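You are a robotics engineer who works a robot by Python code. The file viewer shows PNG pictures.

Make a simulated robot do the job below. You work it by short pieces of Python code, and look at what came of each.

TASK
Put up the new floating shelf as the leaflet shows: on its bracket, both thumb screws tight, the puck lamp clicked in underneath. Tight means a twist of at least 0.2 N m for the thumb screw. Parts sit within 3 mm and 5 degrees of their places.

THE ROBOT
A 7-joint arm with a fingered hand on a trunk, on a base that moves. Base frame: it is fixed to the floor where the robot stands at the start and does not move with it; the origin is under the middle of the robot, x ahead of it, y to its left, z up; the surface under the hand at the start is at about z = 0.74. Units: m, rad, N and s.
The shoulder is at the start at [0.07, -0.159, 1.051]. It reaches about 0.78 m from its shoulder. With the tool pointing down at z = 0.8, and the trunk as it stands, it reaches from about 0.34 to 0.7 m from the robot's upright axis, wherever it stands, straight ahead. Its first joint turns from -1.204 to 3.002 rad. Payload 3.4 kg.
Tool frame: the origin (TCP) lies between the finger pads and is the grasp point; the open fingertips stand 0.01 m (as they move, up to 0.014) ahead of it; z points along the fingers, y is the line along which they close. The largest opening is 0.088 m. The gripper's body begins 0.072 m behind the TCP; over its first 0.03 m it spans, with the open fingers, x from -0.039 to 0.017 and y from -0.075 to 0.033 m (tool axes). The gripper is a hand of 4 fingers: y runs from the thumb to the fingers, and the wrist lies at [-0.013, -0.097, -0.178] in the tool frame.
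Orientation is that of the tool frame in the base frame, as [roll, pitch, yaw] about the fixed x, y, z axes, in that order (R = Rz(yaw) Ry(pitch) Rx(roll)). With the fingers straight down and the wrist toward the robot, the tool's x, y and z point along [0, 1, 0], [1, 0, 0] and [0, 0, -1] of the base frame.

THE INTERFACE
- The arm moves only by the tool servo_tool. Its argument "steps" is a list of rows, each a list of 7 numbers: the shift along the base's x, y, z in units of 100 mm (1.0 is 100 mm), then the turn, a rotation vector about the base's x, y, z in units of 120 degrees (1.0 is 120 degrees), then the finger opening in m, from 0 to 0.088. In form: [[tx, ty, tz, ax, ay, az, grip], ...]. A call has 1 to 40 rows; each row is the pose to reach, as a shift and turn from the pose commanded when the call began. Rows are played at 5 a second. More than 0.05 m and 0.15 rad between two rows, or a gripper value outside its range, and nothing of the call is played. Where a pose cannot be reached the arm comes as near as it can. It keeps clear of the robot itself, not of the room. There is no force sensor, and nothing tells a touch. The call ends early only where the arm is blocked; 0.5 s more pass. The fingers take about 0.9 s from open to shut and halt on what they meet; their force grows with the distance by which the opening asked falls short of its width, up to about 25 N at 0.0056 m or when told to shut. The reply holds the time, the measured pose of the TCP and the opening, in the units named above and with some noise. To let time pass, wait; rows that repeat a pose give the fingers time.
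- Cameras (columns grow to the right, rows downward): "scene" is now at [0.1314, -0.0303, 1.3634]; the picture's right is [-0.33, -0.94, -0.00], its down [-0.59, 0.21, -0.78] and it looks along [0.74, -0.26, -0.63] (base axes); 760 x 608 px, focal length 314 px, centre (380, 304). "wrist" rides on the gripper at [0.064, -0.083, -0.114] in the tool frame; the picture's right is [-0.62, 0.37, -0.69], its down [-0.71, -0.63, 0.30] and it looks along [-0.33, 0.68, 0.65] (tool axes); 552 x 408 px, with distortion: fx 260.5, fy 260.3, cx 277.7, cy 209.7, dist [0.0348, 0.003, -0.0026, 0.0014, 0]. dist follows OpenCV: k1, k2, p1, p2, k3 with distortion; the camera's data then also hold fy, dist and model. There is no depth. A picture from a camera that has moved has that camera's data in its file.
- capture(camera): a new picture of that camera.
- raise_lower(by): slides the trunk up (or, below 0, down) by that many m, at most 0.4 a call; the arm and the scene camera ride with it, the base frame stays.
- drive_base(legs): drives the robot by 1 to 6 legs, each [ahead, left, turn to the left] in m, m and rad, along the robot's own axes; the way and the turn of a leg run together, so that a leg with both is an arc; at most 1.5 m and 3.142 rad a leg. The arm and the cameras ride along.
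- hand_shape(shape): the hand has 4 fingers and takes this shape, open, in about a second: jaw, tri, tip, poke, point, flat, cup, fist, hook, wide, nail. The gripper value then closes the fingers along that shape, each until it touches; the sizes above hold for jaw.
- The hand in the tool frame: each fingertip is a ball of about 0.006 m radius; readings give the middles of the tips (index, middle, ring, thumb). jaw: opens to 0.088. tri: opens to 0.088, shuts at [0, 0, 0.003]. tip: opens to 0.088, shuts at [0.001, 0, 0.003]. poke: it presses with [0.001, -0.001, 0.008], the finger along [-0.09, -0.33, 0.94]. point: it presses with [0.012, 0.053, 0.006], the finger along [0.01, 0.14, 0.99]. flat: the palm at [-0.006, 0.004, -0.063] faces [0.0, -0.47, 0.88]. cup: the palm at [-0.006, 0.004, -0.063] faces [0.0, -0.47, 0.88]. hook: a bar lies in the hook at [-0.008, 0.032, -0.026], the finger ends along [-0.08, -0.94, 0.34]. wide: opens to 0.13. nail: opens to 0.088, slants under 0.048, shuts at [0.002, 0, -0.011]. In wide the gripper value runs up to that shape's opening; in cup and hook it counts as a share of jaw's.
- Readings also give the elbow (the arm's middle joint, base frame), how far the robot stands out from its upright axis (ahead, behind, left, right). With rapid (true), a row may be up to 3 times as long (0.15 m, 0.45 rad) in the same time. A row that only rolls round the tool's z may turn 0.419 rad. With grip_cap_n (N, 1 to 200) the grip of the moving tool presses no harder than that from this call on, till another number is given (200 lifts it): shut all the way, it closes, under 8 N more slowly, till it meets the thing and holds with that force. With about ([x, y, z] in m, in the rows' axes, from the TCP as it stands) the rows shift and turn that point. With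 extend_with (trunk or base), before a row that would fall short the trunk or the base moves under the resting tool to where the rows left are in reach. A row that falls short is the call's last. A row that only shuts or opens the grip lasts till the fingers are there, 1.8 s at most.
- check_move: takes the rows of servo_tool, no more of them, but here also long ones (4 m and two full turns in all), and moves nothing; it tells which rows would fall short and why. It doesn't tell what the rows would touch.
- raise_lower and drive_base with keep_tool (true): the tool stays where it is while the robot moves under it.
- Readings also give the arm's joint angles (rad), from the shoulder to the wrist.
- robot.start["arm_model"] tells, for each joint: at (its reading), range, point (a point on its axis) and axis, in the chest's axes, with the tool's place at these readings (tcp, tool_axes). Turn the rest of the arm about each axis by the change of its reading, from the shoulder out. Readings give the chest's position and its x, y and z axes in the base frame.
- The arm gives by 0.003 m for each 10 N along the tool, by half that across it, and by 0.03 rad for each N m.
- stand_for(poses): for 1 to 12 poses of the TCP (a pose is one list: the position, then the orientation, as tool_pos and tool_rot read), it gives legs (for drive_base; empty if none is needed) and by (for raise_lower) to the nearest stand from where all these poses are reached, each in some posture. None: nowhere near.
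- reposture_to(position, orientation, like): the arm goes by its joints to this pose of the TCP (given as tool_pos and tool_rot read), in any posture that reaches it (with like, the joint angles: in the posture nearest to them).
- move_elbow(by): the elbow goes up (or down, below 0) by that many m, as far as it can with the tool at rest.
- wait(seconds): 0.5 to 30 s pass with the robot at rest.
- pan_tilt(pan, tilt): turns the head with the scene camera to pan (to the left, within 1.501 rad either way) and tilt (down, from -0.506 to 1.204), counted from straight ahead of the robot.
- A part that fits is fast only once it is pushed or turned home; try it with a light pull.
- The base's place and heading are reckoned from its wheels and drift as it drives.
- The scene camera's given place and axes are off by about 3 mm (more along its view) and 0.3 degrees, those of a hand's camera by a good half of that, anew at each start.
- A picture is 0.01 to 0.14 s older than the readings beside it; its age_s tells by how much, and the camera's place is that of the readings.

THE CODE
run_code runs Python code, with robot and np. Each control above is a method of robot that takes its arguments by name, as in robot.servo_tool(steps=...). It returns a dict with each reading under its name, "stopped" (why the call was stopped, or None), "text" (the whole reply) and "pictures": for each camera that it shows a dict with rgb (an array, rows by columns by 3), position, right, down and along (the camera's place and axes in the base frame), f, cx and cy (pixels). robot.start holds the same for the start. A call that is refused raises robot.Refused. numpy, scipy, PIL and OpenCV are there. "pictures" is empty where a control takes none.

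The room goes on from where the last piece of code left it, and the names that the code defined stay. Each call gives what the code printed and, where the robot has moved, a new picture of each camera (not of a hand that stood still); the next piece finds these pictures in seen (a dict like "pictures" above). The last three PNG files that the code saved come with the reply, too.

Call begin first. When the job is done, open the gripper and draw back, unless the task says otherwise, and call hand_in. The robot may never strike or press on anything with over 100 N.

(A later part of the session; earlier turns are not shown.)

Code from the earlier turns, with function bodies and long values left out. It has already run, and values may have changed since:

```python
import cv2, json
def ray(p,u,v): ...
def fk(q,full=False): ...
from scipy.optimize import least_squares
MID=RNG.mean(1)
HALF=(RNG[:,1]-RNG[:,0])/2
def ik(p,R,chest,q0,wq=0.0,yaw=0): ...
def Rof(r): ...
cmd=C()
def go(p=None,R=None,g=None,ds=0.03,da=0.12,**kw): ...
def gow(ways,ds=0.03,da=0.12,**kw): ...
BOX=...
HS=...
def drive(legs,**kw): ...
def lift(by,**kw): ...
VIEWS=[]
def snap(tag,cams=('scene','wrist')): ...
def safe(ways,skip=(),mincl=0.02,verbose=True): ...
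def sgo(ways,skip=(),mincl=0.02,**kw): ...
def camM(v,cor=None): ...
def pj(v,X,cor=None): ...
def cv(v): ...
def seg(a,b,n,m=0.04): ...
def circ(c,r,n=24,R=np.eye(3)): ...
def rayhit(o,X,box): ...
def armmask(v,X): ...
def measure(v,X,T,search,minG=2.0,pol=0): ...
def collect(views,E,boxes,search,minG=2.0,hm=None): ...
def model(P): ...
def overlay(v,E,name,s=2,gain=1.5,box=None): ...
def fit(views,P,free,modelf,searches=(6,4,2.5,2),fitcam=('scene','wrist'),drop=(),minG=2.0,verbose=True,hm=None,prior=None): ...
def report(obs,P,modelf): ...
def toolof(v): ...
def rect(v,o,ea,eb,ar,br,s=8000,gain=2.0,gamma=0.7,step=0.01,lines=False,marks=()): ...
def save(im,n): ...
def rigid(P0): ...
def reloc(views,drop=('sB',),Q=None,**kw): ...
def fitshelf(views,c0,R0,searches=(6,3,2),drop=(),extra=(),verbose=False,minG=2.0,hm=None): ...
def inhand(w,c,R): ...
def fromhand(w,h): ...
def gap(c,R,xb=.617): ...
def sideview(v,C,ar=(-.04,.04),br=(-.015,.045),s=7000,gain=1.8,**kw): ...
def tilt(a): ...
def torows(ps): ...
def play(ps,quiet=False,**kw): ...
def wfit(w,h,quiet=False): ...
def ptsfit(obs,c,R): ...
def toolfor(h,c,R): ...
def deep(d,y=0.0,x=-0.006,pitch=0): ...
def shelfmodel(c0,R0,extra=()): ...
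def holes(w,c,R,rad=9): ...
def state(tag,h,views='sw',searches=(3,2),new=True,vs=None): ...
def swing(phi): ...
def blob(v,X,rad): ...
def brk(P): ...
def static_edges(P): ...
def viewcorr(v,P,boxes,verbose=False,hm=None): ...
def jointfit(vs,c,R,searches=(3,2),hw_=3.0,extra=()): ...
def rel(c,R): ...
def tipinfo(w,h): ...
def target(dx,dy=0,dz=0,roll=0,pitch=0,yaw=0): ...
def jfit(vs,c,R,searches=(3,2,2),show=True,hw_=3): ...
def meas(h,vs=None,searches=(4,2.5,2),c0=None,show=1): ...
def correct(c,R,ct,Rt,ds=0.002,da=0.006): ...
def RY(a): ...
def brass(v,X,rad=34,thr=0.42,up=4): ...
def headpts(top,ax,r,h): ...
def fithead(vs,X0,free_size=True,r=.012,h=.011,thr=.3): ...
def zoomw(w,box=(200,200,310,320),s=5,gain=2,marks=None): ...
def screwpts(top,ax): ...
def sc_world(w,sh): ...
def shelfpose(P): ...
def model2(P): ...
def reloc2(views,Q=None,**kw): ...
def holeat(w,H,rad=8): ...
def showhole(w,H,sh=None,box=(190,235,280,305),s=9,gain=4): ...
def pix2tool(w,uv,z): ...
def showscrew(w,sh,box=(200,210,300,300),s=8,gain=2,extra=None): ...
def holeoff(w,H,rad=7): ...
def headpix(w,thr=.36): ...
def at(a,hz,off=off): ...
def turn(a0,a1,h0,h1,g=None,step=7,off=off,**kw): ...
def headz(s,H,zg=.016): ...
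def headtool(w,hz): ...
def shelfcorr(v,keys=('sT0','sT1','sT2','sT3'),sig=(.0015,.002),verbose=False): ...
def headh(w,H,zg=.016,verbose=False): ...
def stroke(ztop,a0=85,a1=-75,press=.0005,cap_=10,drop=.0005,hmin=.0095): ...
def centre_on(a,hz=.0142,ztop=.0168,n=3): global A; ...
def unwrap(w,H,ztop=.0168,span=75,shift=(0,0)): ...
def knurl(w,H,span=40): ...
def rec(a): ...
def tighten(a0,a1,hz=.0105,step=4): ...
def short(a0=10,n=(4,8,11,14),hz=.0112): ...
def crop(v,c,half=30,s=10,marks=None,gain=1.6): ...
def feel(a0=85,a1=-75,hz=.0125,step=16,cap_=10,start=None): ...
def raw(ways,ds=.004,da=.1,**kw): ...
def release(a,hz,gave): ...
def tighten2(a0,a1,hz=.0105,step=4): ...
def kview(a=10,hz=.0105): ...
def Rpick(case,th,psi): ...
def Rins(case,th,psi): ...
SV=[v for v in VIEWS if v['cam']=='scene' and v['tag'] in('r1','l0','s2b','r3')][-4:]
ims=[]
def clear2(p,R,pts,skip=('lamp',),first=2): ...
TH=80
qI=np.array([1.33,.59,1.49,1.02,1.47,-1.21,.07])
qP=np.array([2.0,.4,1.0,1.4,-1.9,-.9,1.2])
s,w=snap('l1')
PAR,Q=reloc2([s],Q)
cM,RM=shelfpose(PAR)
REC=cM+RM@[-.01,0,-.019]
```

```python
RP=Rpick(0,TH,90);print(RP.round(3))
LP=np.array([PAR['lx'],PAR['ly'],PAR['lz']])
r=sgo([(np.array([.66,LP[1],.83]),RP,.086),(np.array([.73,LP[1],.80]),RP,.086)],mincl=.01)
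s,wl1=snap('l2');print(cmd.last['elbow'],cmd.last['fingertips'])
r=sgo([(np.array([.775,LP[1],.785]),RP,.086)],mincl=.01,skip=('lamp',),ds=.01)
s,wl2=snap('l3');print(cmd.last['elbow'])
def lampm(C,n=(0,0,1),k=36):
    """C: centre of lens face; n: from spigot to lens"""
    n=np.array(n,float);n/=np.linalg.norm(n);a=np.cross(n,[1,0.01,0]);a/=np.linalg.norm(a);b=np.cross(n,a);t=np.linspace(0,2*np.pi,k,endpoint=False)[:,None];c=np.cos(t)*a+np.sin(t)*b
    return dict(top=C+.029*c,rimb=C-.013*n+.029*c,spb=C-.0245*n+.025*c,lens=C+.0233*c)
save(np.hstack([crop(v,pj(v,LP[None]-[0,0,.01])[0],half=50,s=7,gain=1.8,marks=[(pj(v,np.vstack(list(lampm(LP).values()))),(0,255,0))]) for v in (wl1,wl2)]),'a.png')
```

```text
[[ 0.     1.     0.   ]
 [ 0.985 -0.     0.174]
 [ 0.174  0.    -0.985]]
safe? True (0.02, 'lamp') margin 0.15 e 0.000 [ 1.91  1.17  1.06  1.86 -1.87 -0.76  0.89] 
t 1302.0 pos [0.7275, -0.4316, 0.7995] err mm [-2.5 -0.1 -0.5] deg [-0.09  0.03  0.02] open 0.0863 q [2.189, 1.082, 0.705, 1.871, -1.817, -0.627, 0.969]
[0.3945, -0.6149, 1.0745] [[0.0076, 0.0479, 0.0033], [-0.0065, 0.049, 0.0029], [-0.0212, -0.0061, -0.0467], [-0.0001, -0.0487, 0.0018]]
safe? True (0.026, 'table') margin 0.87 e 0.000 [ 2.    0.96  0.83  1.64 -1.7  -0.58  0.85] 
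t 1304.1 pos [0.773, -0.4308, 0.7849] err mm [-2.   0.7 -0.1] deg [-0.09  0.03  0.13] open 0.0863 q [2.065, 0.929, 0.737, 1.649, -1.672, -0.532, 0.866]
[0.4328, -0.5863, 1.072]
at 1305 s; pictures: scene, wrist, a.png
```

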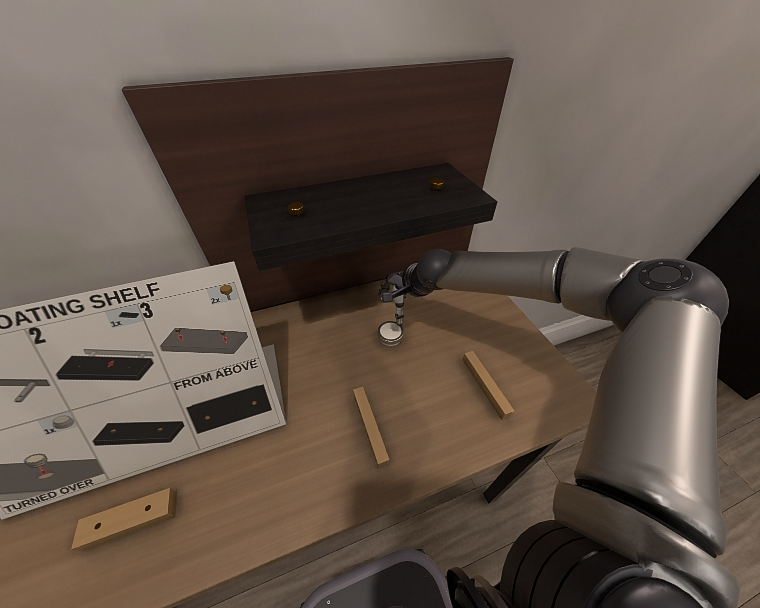

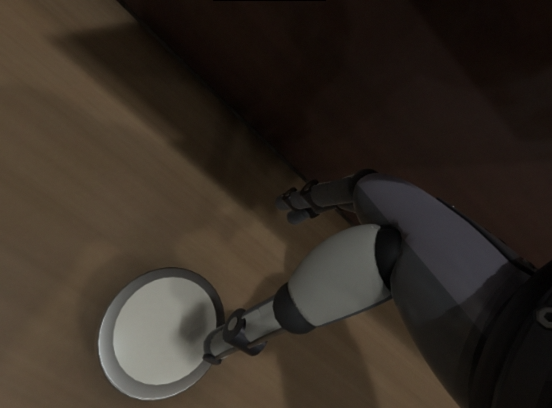

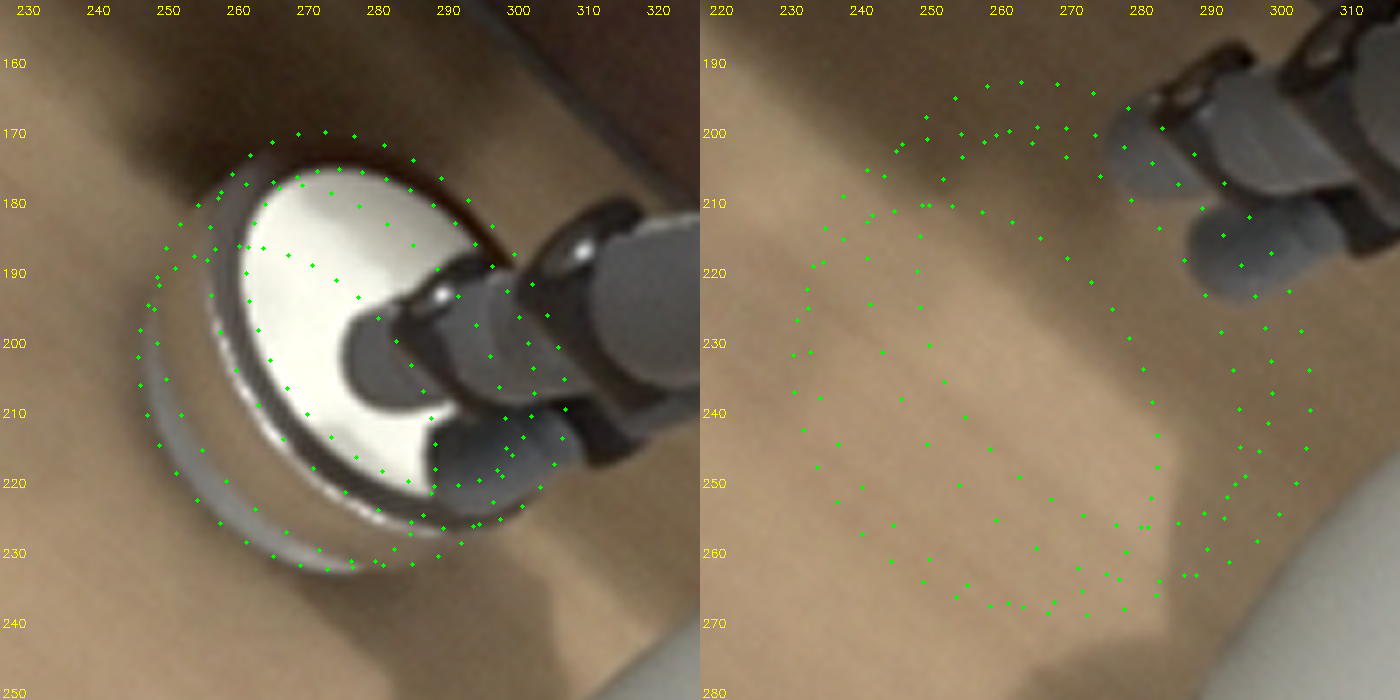

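```python
SS=[v for v in VIEWS if v['cam']=='scene' and v['tag'] in('l1','l2','l3')][-3:]
s4,wl3=snap('l4')
save(np.vstack([np.hstack([crop(v,(400,315),half=55,s=6,gain=1.5) for v in SS[:2]]),np.hstack([crop(v,(400,315),half=55,s=6,gain=1.5) for v in (SS[2],s4)])]),'a.png')
save(np.hstack([wl1['rgb'],wl2['rgb'],wl3['rgb']]),'b.png')
for v in (wl2,wl3):
    o,d=ray(cv(v),165,331);print((o+d*(.7635-o[2])/d[2]).round(4))
o,d=ray(cv(s4),390,331);print((o+d*(.7635-o[2])/d[2]).round(4))
```

```text
[ 0.7215 -0.4086  0.7635]
[ 0.7215 -0.4086  0.7635]
[ 0.7241 -0.4107  0.7635]
at 1305 s; pictures: scene, wrist, a.png, b.png
```

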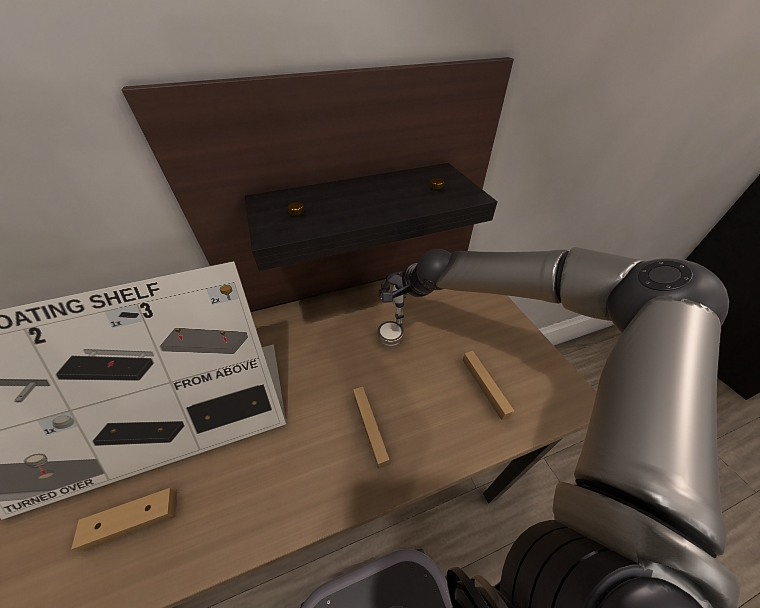

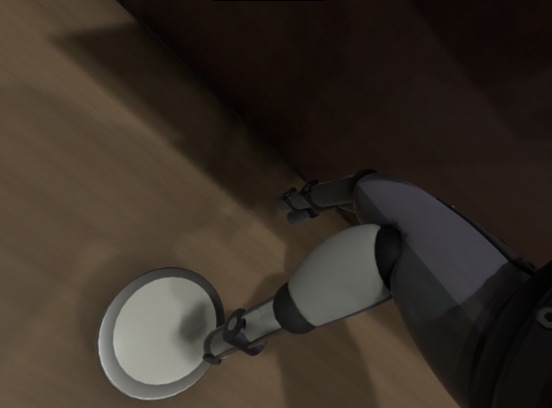

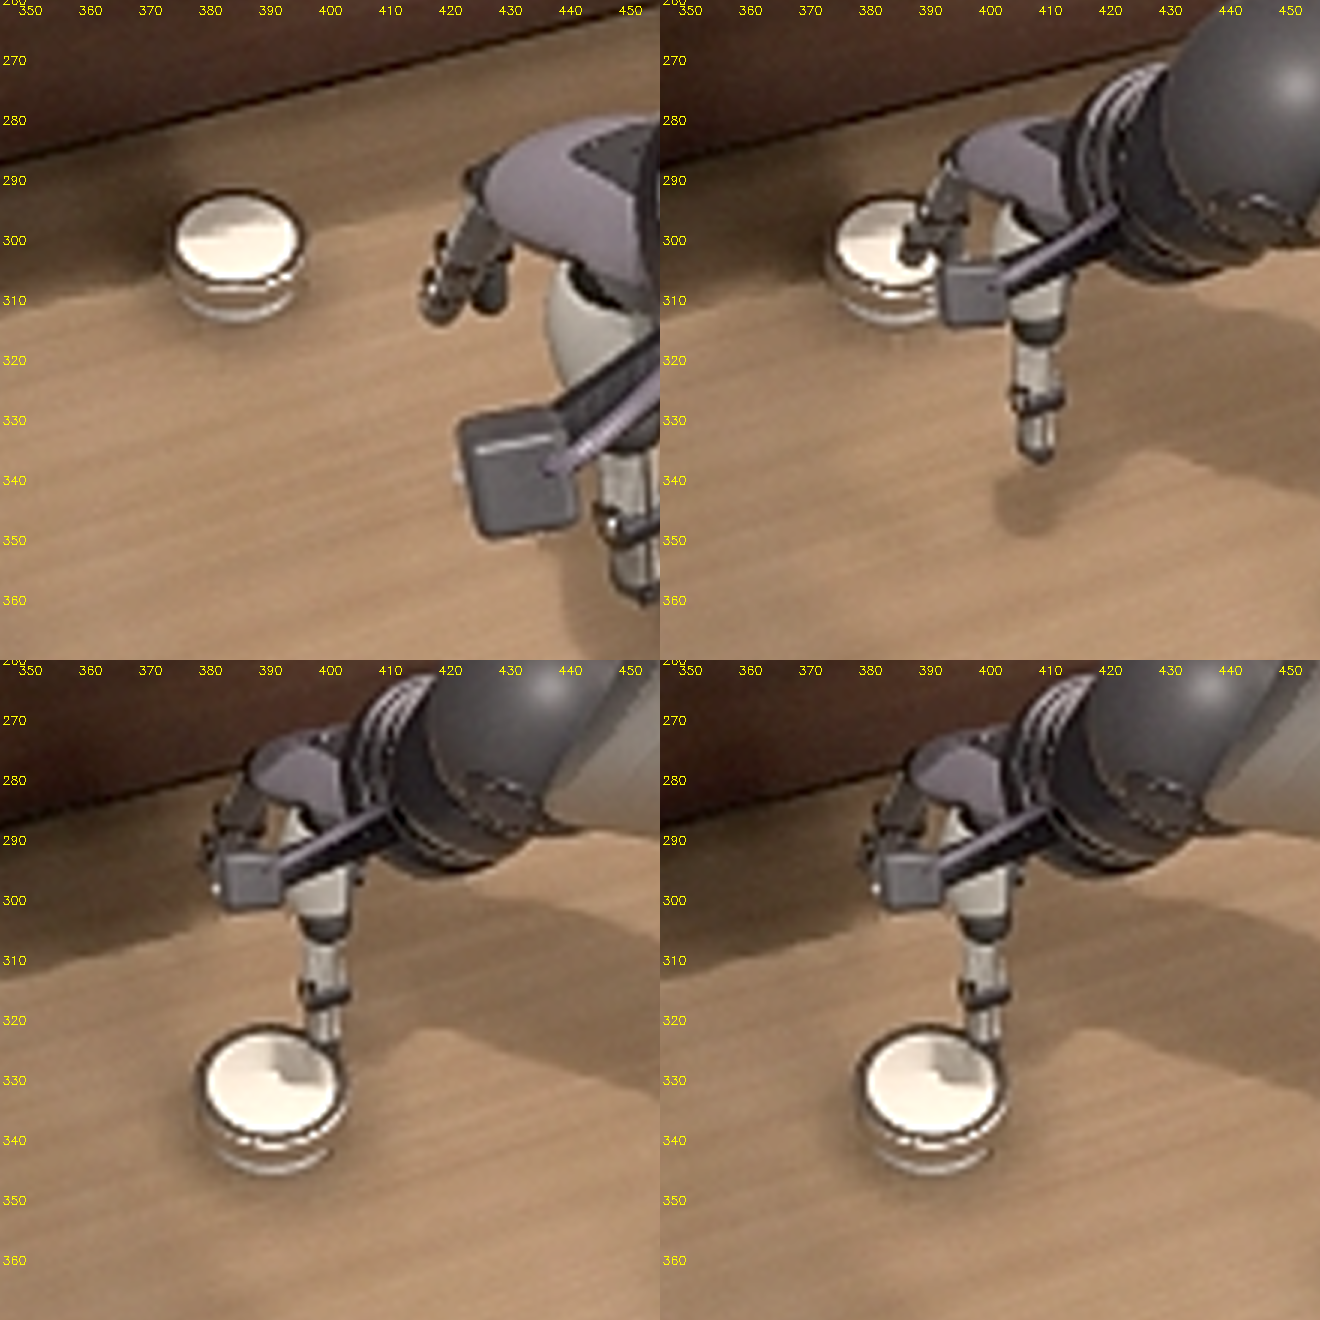

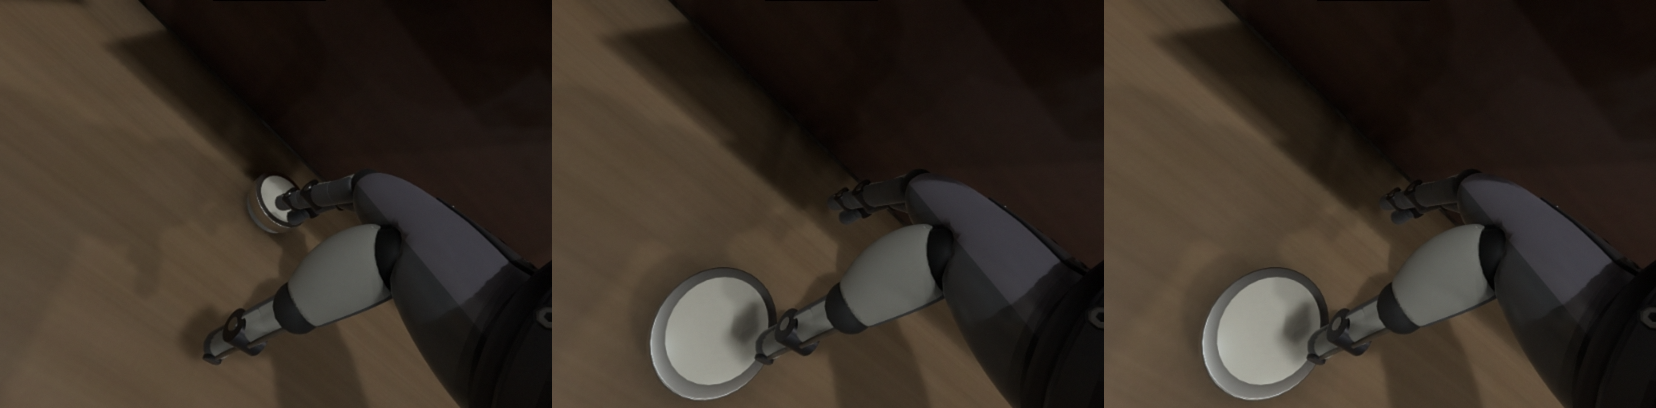

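```python
LP=np.array([.7225,-.4095,.7635])
r=go(np.array([.765,-.43,.80]),ds=.01)
r=go(np.array([.72,LP[1]-.004,.81]),ds=.015)
s,wl4=snap('l5')
def fitlamp(views,C0,n0=(0,0,1),free_n=False,keys=('lens',),searches=(8,4,2.5),fixz=None,minG=3,show=True,rl=.0233):
    """fit the lens outline (bright disc) in the views"""
    x=np.r_[C0,np.array(n0[:2])/abs(n0[2]),rl];sg=np.sign(n0[2]);t=np.linspace(0,2*np.pi,90,endpoint=False)[:,None]
    def pts(x):
        n=np.array([x[3],x[4],sg]);n/=np.linalg.norm(n);a=np.cross(n,[1,0.01,0]);a/=np.linalg.norm(a);b=np.cross(n,a);return x[:3]+x[5]*(np.cos(t)*a+np.sin(t)*b)
    from scipy.ndimage import map_coordinates,gaussian_filter
    for sr in searches:
        obs=[]
        for v in views:
            g=gaussian_filter(v['rgb'].astype(float).mean(2),.7);uv=pj(v,pts(x));c=uv.mean(0);tg=np.roll(uv,-1,0)-np.roll(uv,1,0);nn=np.stack([tg[:,1],-tg[:,0]],1);nn/=np.linalg.norm(nn,axis=1)[:,None];nn*=np.sign(((uv-c)*nn).sum(1))[:,None]
            sr_=sr*(.5 if v['cam']=='scene' else 1);ss=np.arange(-sr_,sr_+.01,.125);P=uv[:,None]+ss[None,:,None]*nn[:,None];I=map_coordinates(g,[P[...,1],P[...,0]],order=3,mode='nearest');G=-np.gradient(I,.125,axis=1);k=G.argmax(1);ok=(G.max(1)>minG)&(k>0)&(k<len(ss)-1)
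            obs.append((v,np.nonzero(ok)[0],uv[ok]+ss[k[ok],None]*nn[ok],nn[ok]))
        def f(x): return np.concatenate([((pj(v,pts(x)[i])-m)*n_).sum(1) for v,i,m,n_ in obs]+[(x[3:5]-np.array(n0[:2])/abs(n0[2]))/(.2 if free_n else 1e-4),[(x[5]-rl)/(1e-3 if fixz else 1e-5)],[0 if fixz is None else (x[2]-fixz)/1e-5]])
        so=least_squares(f,x,loss='cauchy',f_scale=.4,x_scale=[1e-3]*3+[.02,.02,1e-3]);x=so.x
    if show: print('lamp',x.round(4),'n',[len(o[1]) for o in obs],'med %.2f'%np.median(abs(so.fun)))
    return x
x=fitlamp([wl3],LP,fixz=.7635);x=fitlamp([wl4],x[:3],fixz=.7635);x=fitlamp([wl3,wl4],x[:3],rl=x[5]);x=fitlamp([wl3,wl4,s],x[:3],rl=x[5])
LP=x[:3]
save(np.hstack([crop(v,pj(v,LP[None]-[0,0,.01])[0],half=80,s=4,gain=1.8,marks=[(pj(v,np.vstack(list(lampm(LP).values()))),(0,255,0))]) for v in (wl3,wl4)]),'a.png')
```

```text
t 1305.9 pos [0.7656, -0.4315, 0.7987] err mm [ 0.6 -1.5 -1.3] deg [-0.2   0.03  0.02] open 0.0863 q [2.122, 0.958, 0.73, 1.703, -1.679, -0.569, 0.876]
t 1307.2 pos [0.7203, -0.4123, 0.8086] err mm [ 0.3  1.2 -1.4] deg [-0.2  -0.03  0.01] open 0.0863 q [2.244, 1.061, 0.679, 1.939, -1.852, -0.653, 1.061]
lamp [ 0.7248 -0.4091  0.7635 -0.     -0.      0.0235] n [83] med 0.11
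lamp [ 0.7262 -0.4104  0.7635 -0.      0.      0.0237] n [90] med 0.02
lamp [ 0.726  -0.4103  0.7638  0.     -0.      0.0237] n [44, 90] med 0.12
lamp [ 0.7261 -0.4104  0.7637  0.     -0.      0.0237] n [38, 90, 75] med 0.17
at 1308 s; pictures: scene, wrist, a.png
```

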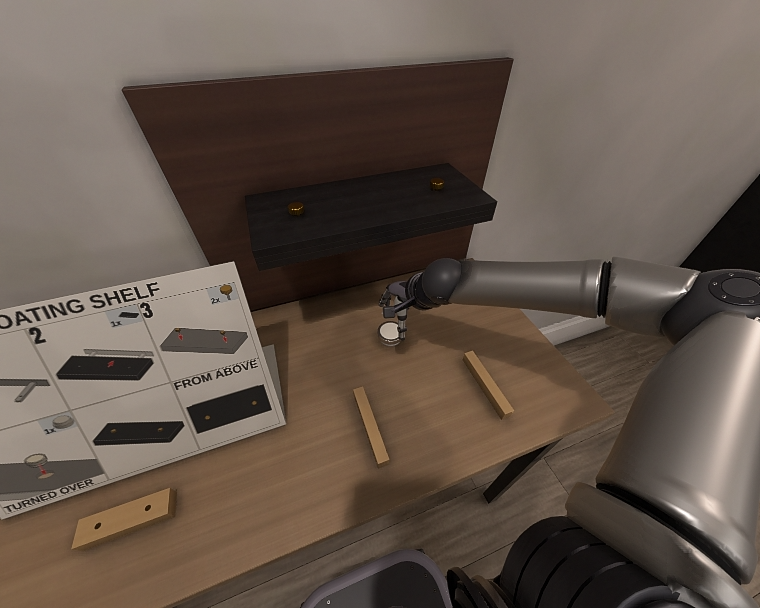

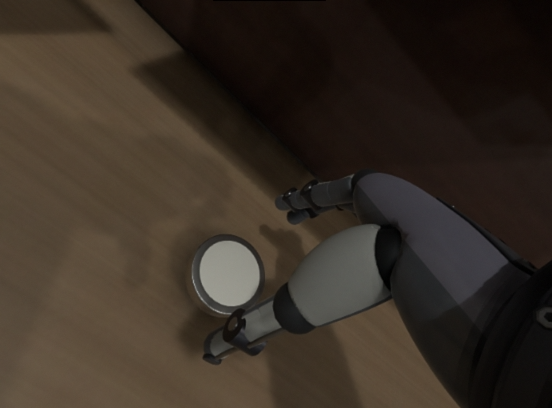

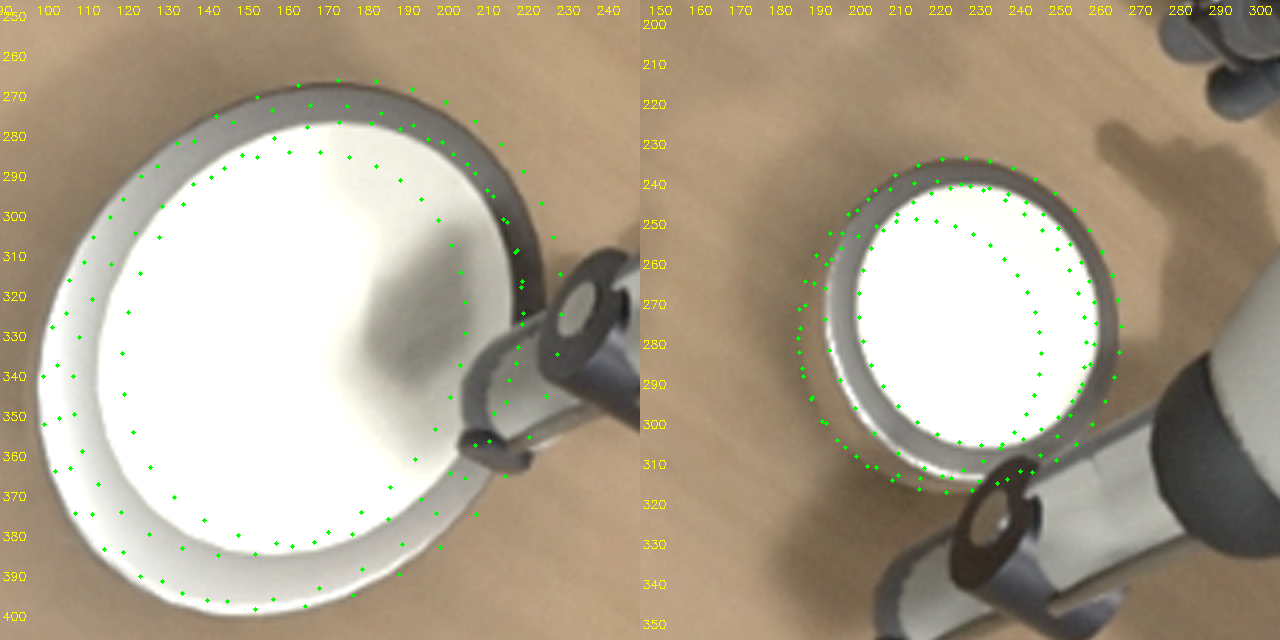

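```python
def lamp_in_tool(w,x):
    p,Rt=toolof(w);n=np.array([x[3],x[4],1.]);return (Rt.T@(x[:3]-p)*1000).round(1)
G=np.array([.7257,-.4105,.7622])
r=go(G+[0,0,.018],RP,ds=.008);w=snap('l6',('wrist',));x=fitlamp([w],LP,fixz=.7637,rl=.0236);print(lamp_in_tool(w,x))
assert np.linalg.norm(x[:2]-LP[:2])<.004
r=go(G,RP,ds=.003);s,w=snap('l7');x=fitlamp([w],LP,fixz=.7637,rl=.0236);print(lamp_in_tool(w,x),w['r']['fingertips'],toolof(w)[0])
save(crop(w,(262,255),half=110,s=4,gain=1.8,marks=[(pj(w,np.vstack(list(lampm(x[:3]).values()))),(0,255,0))]),'a.png')
```

```text
t 1309.0 pos [0.7257, -0.411, 0.7796] err mm [ 0.  -0.5 -0.6] deg [-0.09  0.03  0.02] open 0.0863 q [2.14, 1.028, 0.696, 1.902, -1.944, -0.599, 1.136]
lamp [ 0.7248 -0.41    0.7637 -0.      0.      0.0237] n [78] med 0.03
[-3.7 -0.3 16. ]
t 1311.0 pos [0.7247, -0.4116, 0.7614] err mm [-1.  -1.1 -0.8] deg [-0.2   0.03  0.02] open 0.0863 q [2.091, 1.016, 0.691, 1.887, -2.011, -0.565, 1.187]
lamp [ 0.7246 -0.4104  0.7637 -0.      0.      0.0238] n [66] med 0.01
[-0.7  0.1 -1.1] [[0.0076, 0.0479, 0.0033], [-0.0065, 0.049, 0.0029], [-0.0212, -0.0061, -0.0467], [-0.0001, -0.0487, 0.0018]] [ 0.7245 -0.4096  0.7628]
at 1312 s; pictures: scene, wrist, a.png
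```

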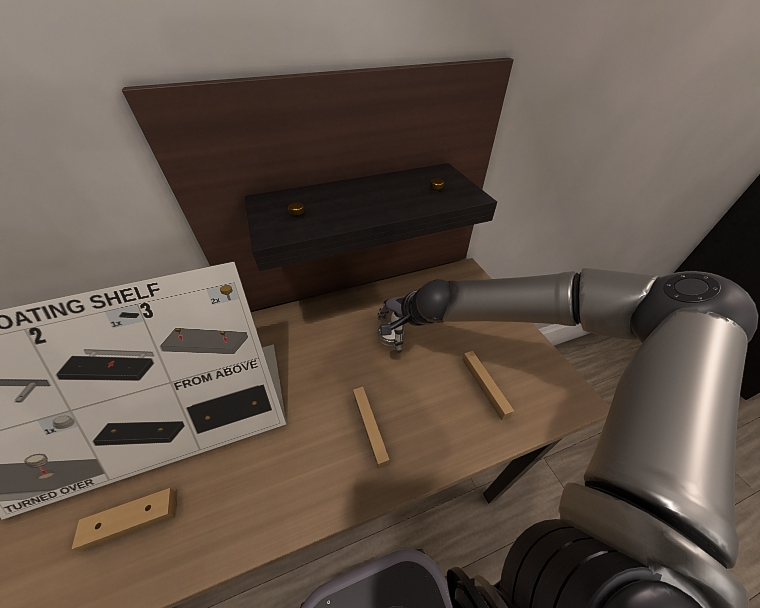

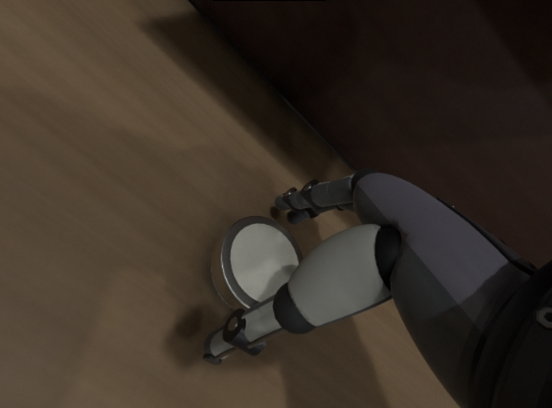

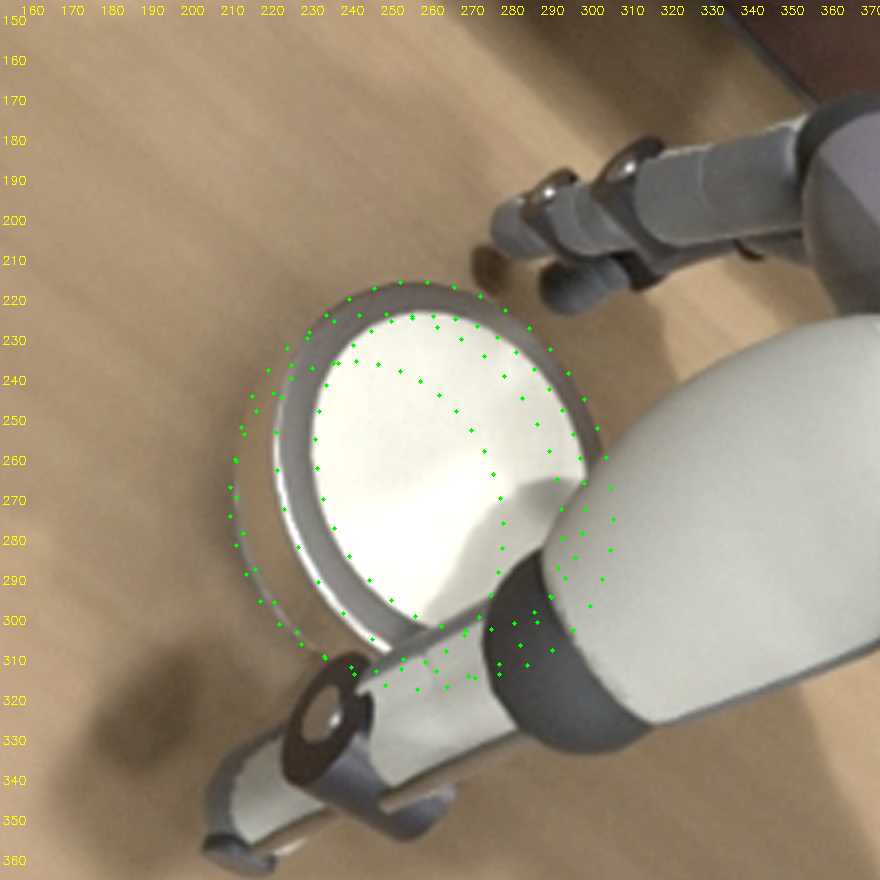

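```python
r=go(G+[0,0,-.0008],RP,g=.07,ds=.003,quiet=True)
go(g=.062,grip_cap_n=8,quiet=True);go(g=0.0,quiet=True);r=go(g=0.0);print(r['fingertips'])
go(g=0.0,grip_cap_n=200,quiet=True);r=go(g=0.0);wg0=snap('l8',('wrist',));print(wg0['r']['fingertips'],wg0['r']['opening'])
x=fitlamp([wg0],LP,free_n=True,rl=.0237);print(lamp_in_tool(wg0,x))
r=go(cmd.p+[-.005,0,.02],ds=.005);s,wg1=snap('l9');print(wg1['r']['fingertips'],wg1['r']['opening'])
x=fitlamp([wg1],x[:3]+[-.005,0,.02],free_n=True,rl=.0237);print(lamp_in_tool(wg1,x))
save(np.hstack([crop(v,(262,265),half=80,s=4,gain=1.8) for v in (wg0,wg1)]),'a.png')
```

```text
t 1315.7 pos [0.7266, -0.4111, 0.7607] err mm [ 0.9 -0.6 -0.7] deg [-0.09  0.03  0.02] open 0.0537 q [2.089, 1.016, 0.691, 1.883, -2.009, -0.562, 1.185]
[[0.0076, 0.0306, 0.0031], [-0.0081, 0.0298, 0.0034], [-0.0208, -0.0053, -0.0536], [0.0003, -0.0342, 0.0025]]
t 1317.2 pos [0.7264, -0.4108, 0.7608] err mm [ 0.7 -0.3 -0.6] deg [-0.09  0.03  0.02] open 0.045 q [2.087, 1.016, 0.691, 1.885, -2.012, -0.562, 1.189]
[[0.0076, 0.0306, 0.0031], [-0.0073, 0.03, 0.0026], [-0.0207, -0.0023, -0.0546], [0.0003, -0.0335, 0.0027]] 0.0453
lamp [ 0.7335 -0.4123  0.7516 -0.1074  0.0483  0.0237] n [84] med 0.28
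[-3.2  7.7  9.1]
t 1319.3 pos [0.7209, -0.411, 0.7803] err mm [ 0.2 -0.5 -1.1] deg [-0.09  0.03  0.02] open 0.0458 q [2.155, 1.042, 0.684, 1.922, -1.955, -0.604, 1.143]
[[0.0079, 0.0287, 0.003], [-0.0068, 0.0293, 0.003], [-0.0207, -0.0023, -0.0546], [0.0003, -0.0335, 0.0027]] 0.0458
lamp [ 0.7263 -0.4106  0.7746 -0.0861  0.0463  0.0237] n [87] med 0.27
[-2.5  6.   7.4]
at 1320 s; pictures: scene, wrist, a.png
```

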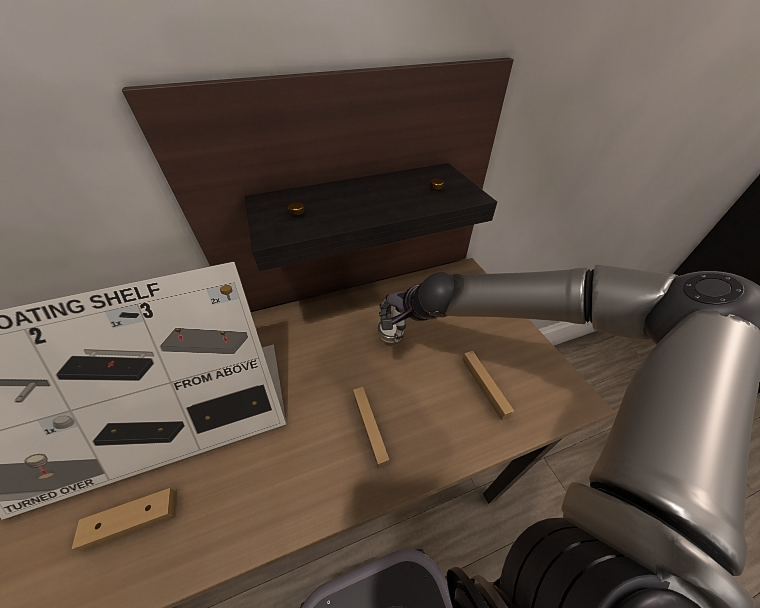

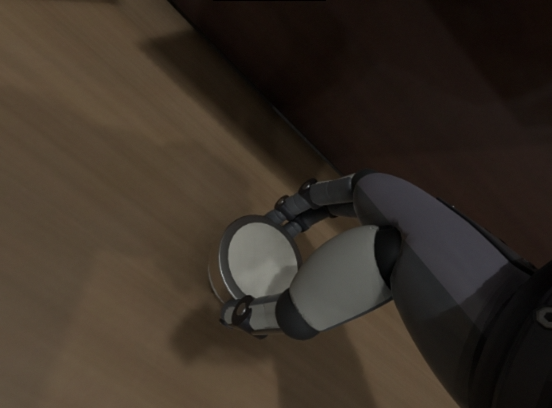

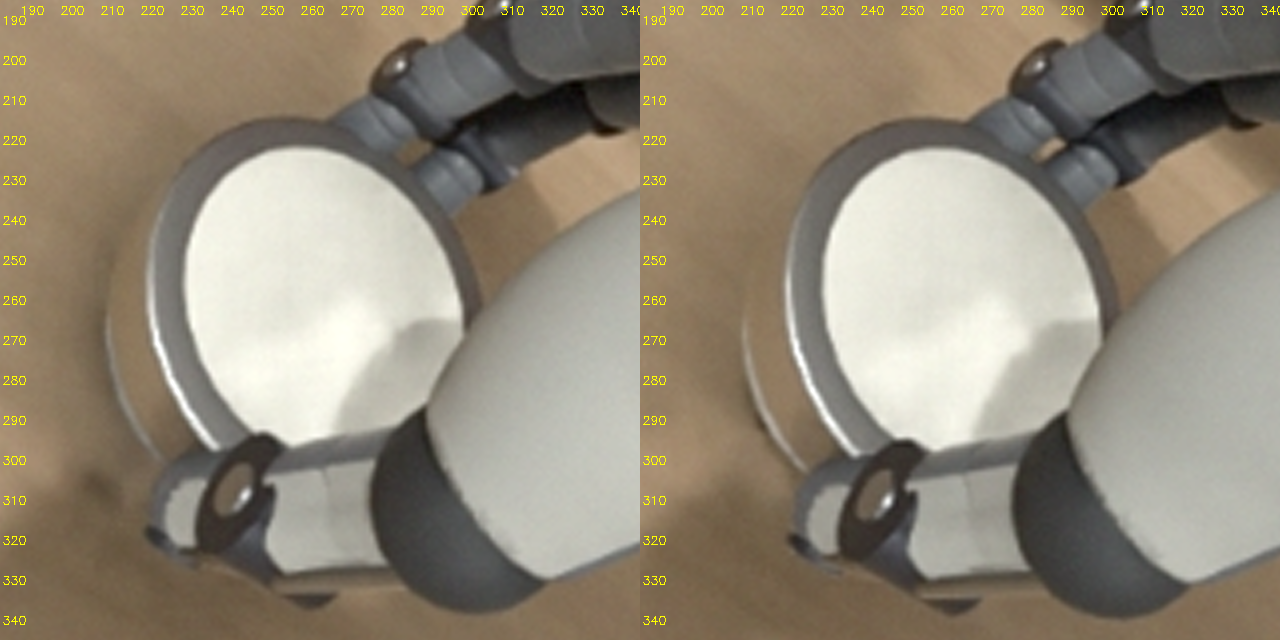

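```python
from scipy.ndimage import map_coordinates,gaussian_filter
def inhand(w,x0=None,rl=.0237,show=True,sig=(.05,.05)):
    """x = lens centre (tool), and the spigot direction's x,y (tool, over z)"""
    p,Rt=toolof(w);x=np.array([-.0007,0,-.002,-np.tan(np.radians(10)),0]) if x0 is None else np.array(x0);xp=x.copy();t=np.linspace(0,2*np.pi,120,endpoint=False)[:,None]
    def pts(x):
        n=np.array([x[3],x[4],1]);n/=np.linalg.norm(n);a=np.cross([0,1,0],n);a/=np.linalg.norm(a);b=np.cross(n,a);return (x[:3]+rl*(np.cos(t)*a+np.sin(t)*b))@Rt.T+p
    g=gaussian_filter(w['rgb'].astype(float).mean(2),.6)
    for sr in (4,2.5,1.5):
        uv=pj(w,pts(x));c=uv.mean(0);tg=np.roll(uv,-1,0)-np.roll(uv,1,0);nn=np.stack([tg[:,1],-tg[:,0]],1);nn/=np.linalg.norm(nn,axis=1)[:,None];nn*=np.sign(((uv-c)*nn).sum(1))[:,None]
        ss=np.arange(-sr,sr+.01,.05);P=uv[:,None]+ss[None,:,None]*nn[:,None];I=map_coordinates(g,[P[...,1],P[...,0]],order=3,mode='nearest');G=-np.gradient(I,.05,axis=1);k=G.argmax(1)
        ok=(G.max(1)>1.5)&(k>0)&(k<len(ss)-1)&(uv[:,1]<np.where(uv[:,0]<265,290,257));m=uv[ok]+ss[k[ok],None]*nn[ok];n_=nn[ok]
        so=least_squares(lambda x:np.r_[((pj(w,pts(x)[ok])-m)*n_).sum(1),(x[3:]-xp[3:])/np.array(sig)*.1],x,loss='cauchy',f_scale=.2,x_scale=[1e-3]*3+[.02]*2);x=so.x
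    if show: print('lens centre mm',(x[:3]*1000).round(2),'axis deg',np.degrees(np.arctan(x[3:])).round(2),'n',ok.sum(),'med %.2f'%np.median(abs(so.fun)))
    return x
wo=[v for v in VIEWS if v['tag']=='l7' and v['cam']=='wrist'][-1]
print(toolof(wo)[1].T@[0,0,-1])
xo=inhand(wo);xg0=inhand(wg0);xg1=inhand(wg1)
```

```text
[-0.1724  0.0006  0.985 ]
lens centre mm [-0.31 -0.46 -1.78] axis deg [-9.89 -0.03] n 72 med 0.05
lens centre mm [ 0.87 -0.47 -1.63] axis deg [-10.07   0.25] n 73 med 0.05
lens centre mm [ 1.02 -1.01 -1.66] axis deg [-9.39  0.34] n 72 med 0.05
at 1320 s; pictures: none, as the robot has not moved
```

```python
LAMPX=xg1.copy()
PSI=-55;RI=Rins(0,TH,PSI)
chest=np.array(cmd.last['chest position']);qn=np.array(cmd.last['joint angles'])
pa=np.array([.67,-.47,.85]);pb=np.array([.66,-.43,1.03])
qa,e,pts=ik(pa,RP,chest,qn,wq=.01);print(qa.round(2),e,pts[3].round(2),pts[5].round(2))
qb,e,pts=ik(pb,RI,chest,np.array([1.14,.67,1.56,1.25,1.48,-1.29,.06]),wq=.01);print(qb.round(2),e,pts[3].round(2),pts[5].round(2))
FL=[]
for s_ in np.linspace(0,1,11):
    q=qa+(qb-qa)*s_;T,pts=fk(q,True);p=T[:3,3]+chest;pts=pts+chest;FL.append((p,T[:3,:3],0.))
    print(p.round(3),'z',T[:3,2].round(2),'el',pts[3].round(2),'wr',pts[5].round(2),clear2(p,T[:3,:3],pts,first=0))
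ways=[(pa,RP,0.)]+FL[1:-1]+[(pb,RI,0.)]
print(safe(ways,skip=('lamp',)))
```

```text
[ 2.16  1.47  1.01  2.07 -1.77 -0.95  0.73] 9.704535159195483e-05 [ 0.31 -0.65  1.02] [ 0.57 -0.51  1.02]
[ 1.18  1.3   1.49  2.08  1.53 -1.31 -0.17] 0.0001465461248696285 [ 0.36 -0.64  0.96] [ 0.56 -0.45  0.86]
[ 0.67 -0.47  0.85] z [-0.    0.17 -0.98] el [ 0.31 -0.65  1.02] wr [ 0.57 -0.51  1.02] (0.053, 'shelf', 4)
[ 0.624 -0.422  0.83 ] z [-0.25  0.36 -0.9 ] el [ 0.32 -0.65  1.02] wr [ 0.58 -0.51  1.01] (0.06, 'table', 0)
[ 0.578 -0.376  0.833] z [-0.48  0.51 -0.72] el [ 0.33 -0.65  1.02] wr [ 0.58 -0.5   0.99] (0.052, 'table', 0)
[ 0.539 -0.336  0.856] z [-0.64  0.62 -0.46] el [ 0.33 -0.65  1.01] wr [ 0.58 -0.5   0.98] (0.045, 'batL', 0)
[ 0.512 -0.308  0.895] z [-0.73  0.66 -0.15] el [ 0.34 -0.65  1.01] wr [ 0.58 -0.49  0.96] (0.078, 'batL', 2)
[ 0.502 -0.294  0.944] z [-0.74  0.65  0.17] el [ 0.34 -0.65  1.  ] wr [ 0.58 -0.48  0.94] (0.114, 'leaf', 2)
[ 0.511 -0.296  0.992] z [-0.67  0.57  0.47] el [ 0.35 -0.64  1.  ] wr [ 0.58 -0.48  0.93] (0.113, 'leaf2', 2)
[ 0.536 -0.313  1.032] z [-0.53  0.44  0.72] el [ 0.35 -0.64  0.99] wr [ 0.57 -0.47  0.91] (0.102, 'shelf', 7)
[ 0.574 -0.344  1.055] z [-0.34  0.27  0.9 ] el [ 0.35 -0.64  0.98] wr [ 0.57 -0.46  0.89] (0.091, 'shelf', 7)
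[ 0.618 -0.384  1.055] z [-0.12  0.07  0.99] el [ 0.35 -0.64  0.97] wr [ 0.56 -0.46  0.87] (0.062, 'shelf', 2)
[ 0.66 -0.43  1.03] z [ 0.1  -0.14  0.98] el [ 0.36 -0.64  0.96] wr [ 0.56 -0.45  0.86] (0.023, 'shelf', 2)
safe? True (0.023, 'shelf') margin 0.43 e 0.000 [ 1.28  1.29  1.38  2.09  1.55 -1.34 -0.17] 
True
at 1320 s; pictures: scene, wrist
```

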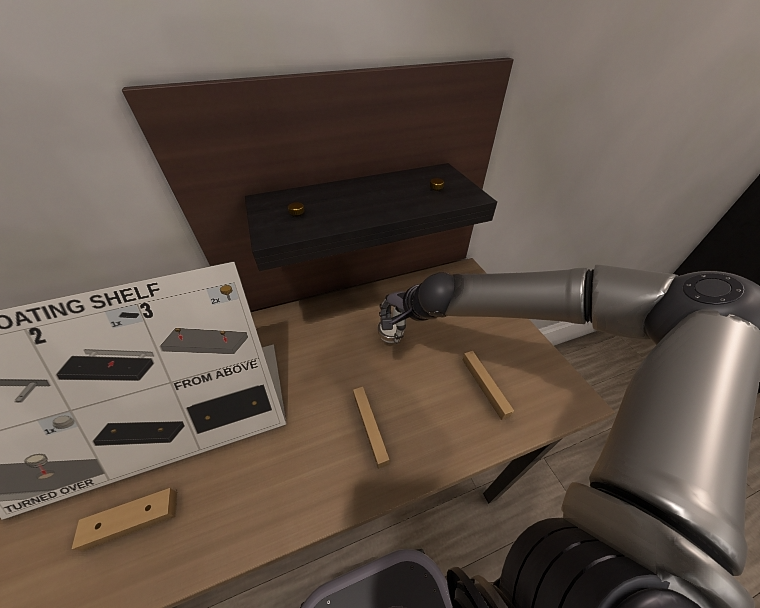

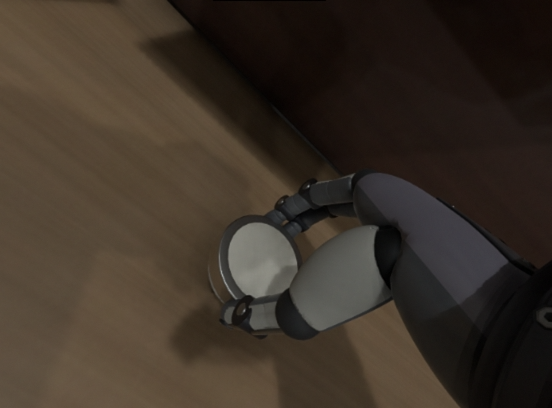

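```python
r=gow([(np.array([.69,-.43,.82]),RP,0.),(pa,RP,0.)]+FL[1:6],ds=.02,da=.1)
s,w=snap('f1');x=inhand(w,LAMPX);print(w['r']['opening'],w['r']['elbow'])
assert np.linalg.norm(x[:3]-LAMPX[:3])<.004
r=gow(FL[6:10]+[(np.array([.645,-.42,1.03]),RI,0.)],ds=.02,da=.1)
s,w=snap('f2');x=inhand(w,x);print(w['r']['opening'],w['r']['elbow'],w['r']['fingertips'])
```

```text
t 1325.6 pos [0.5009, -0.2954, 0.9437] err mm [-1.6 -1.6  0.1] deg [-0.18  0.    0.12] open 0.0446 q [2.077, 1.328, 0.799, 2.077, -0.017, -1.126, 0.178]
lens centre mm [ 1.18 -0.75 -0.5 ] axis deg [-7.9  -0.33] n 67 med 0.10
0.0446 [0.3467, -0.6405, 1.0313]
t 1330.6 pos [0.6439, -0.4209, 1.0276] err mm [-1.1 -0.9 -2.4] deg [0.1  0.21 0.19] open 0.044 q [1.646, 1.258, 0.946, 2.15, 1.613, -1.461, -0.223]
lens centre mm [ 1.41 -1.46 -1.99] axis deg [-9.17 -0.54] n 63 med 0.11
0.044 [0.3675, -0.6335, 0.9939] [[0.0065, 0.0293, 0.0028], [-0.0073, 0.0292, 0.0035], [-0.0207, -0.0023, -0.0546], [-0.0011, -0.033, 0.0028]]
at 1331 s; pictures: scene, wrist
```

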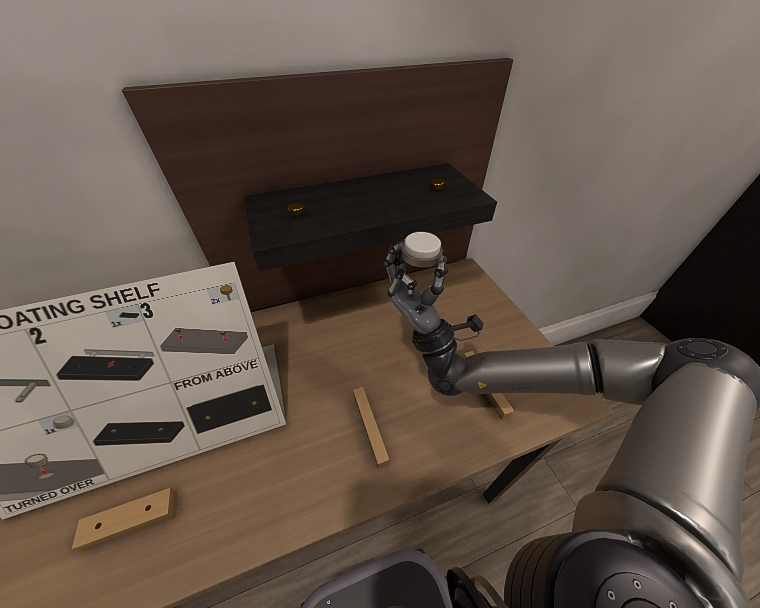

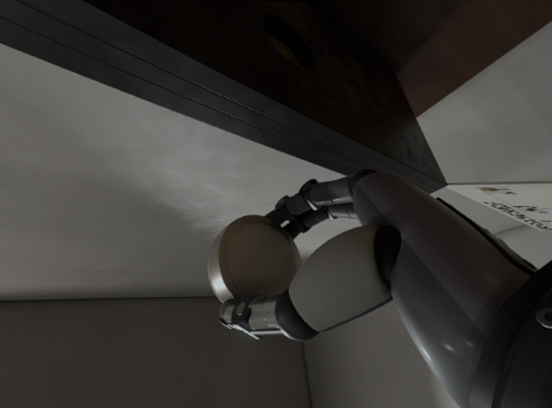

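```python
def lampw(v,x):
    p,Rt=toolof(v);n=Rt@np.array([x[3],x[4],1]);n/=np.linalg.norm(n);return p+Rt@x[:3],n
def bright(v,gain=6,gam=.6): return (np.clip(v['rgb']/255.*gain,0,1)**gam*255).astype(np.uint8)
sf,wf=s,w;C,n=lampw(w,x);print(C,n)
im1=crop(s,pj(s,C[None]+[0,0,.012])[0],half=35,s=10,gain=1.3,marks=[(pj(s,np.vstack([lampm(C,-n)[k] for k in('top','rimb','spb')])),(0,255,0))])
r=sgo([(np.array([.655,-.42,.99]),RI,0.),(np.array([.69,-.41,.963]),RI,0.)],skip=('lamp',),mincl=.008,ds=.012)
s,wr1=snap('f3');x=inhand(wr1,x);print(wr1['r']['elbow'])
save(im1,'a.png');save(cv2.resize(bright(wr1),None,fx=2,fy=2,interpolation=cv2.INTER_CUBIC),'b.png')
```

```text
[ 0.6435 -0.4209  1.0274] [ 0.0046 -0.0195  0.9998]
safe? True (0.012, 'shelf') margin 0.49 e 0.000 [ 1.02  1.08  1.53  1.84  1.44 -1.4  -0.14] 
t 1333.2 pos [0.6892, -0.4105, 0.9638] err mm [-0.8 -0.5  0.8] deg [0.18 0.19 0.06] open 0.044 q [1.485, 1.002, 0.948, 1.841, 1.635, -1.628, -0.152]
lens centre mm [ 1.92 -2.06 -2.85] axis deg [-9.06 -1.14] n 53 med 0.18
[0.4281, -0.6014, 0.9765]
at 1334 s; pictures: scene, wrist, a.png, b.png
```

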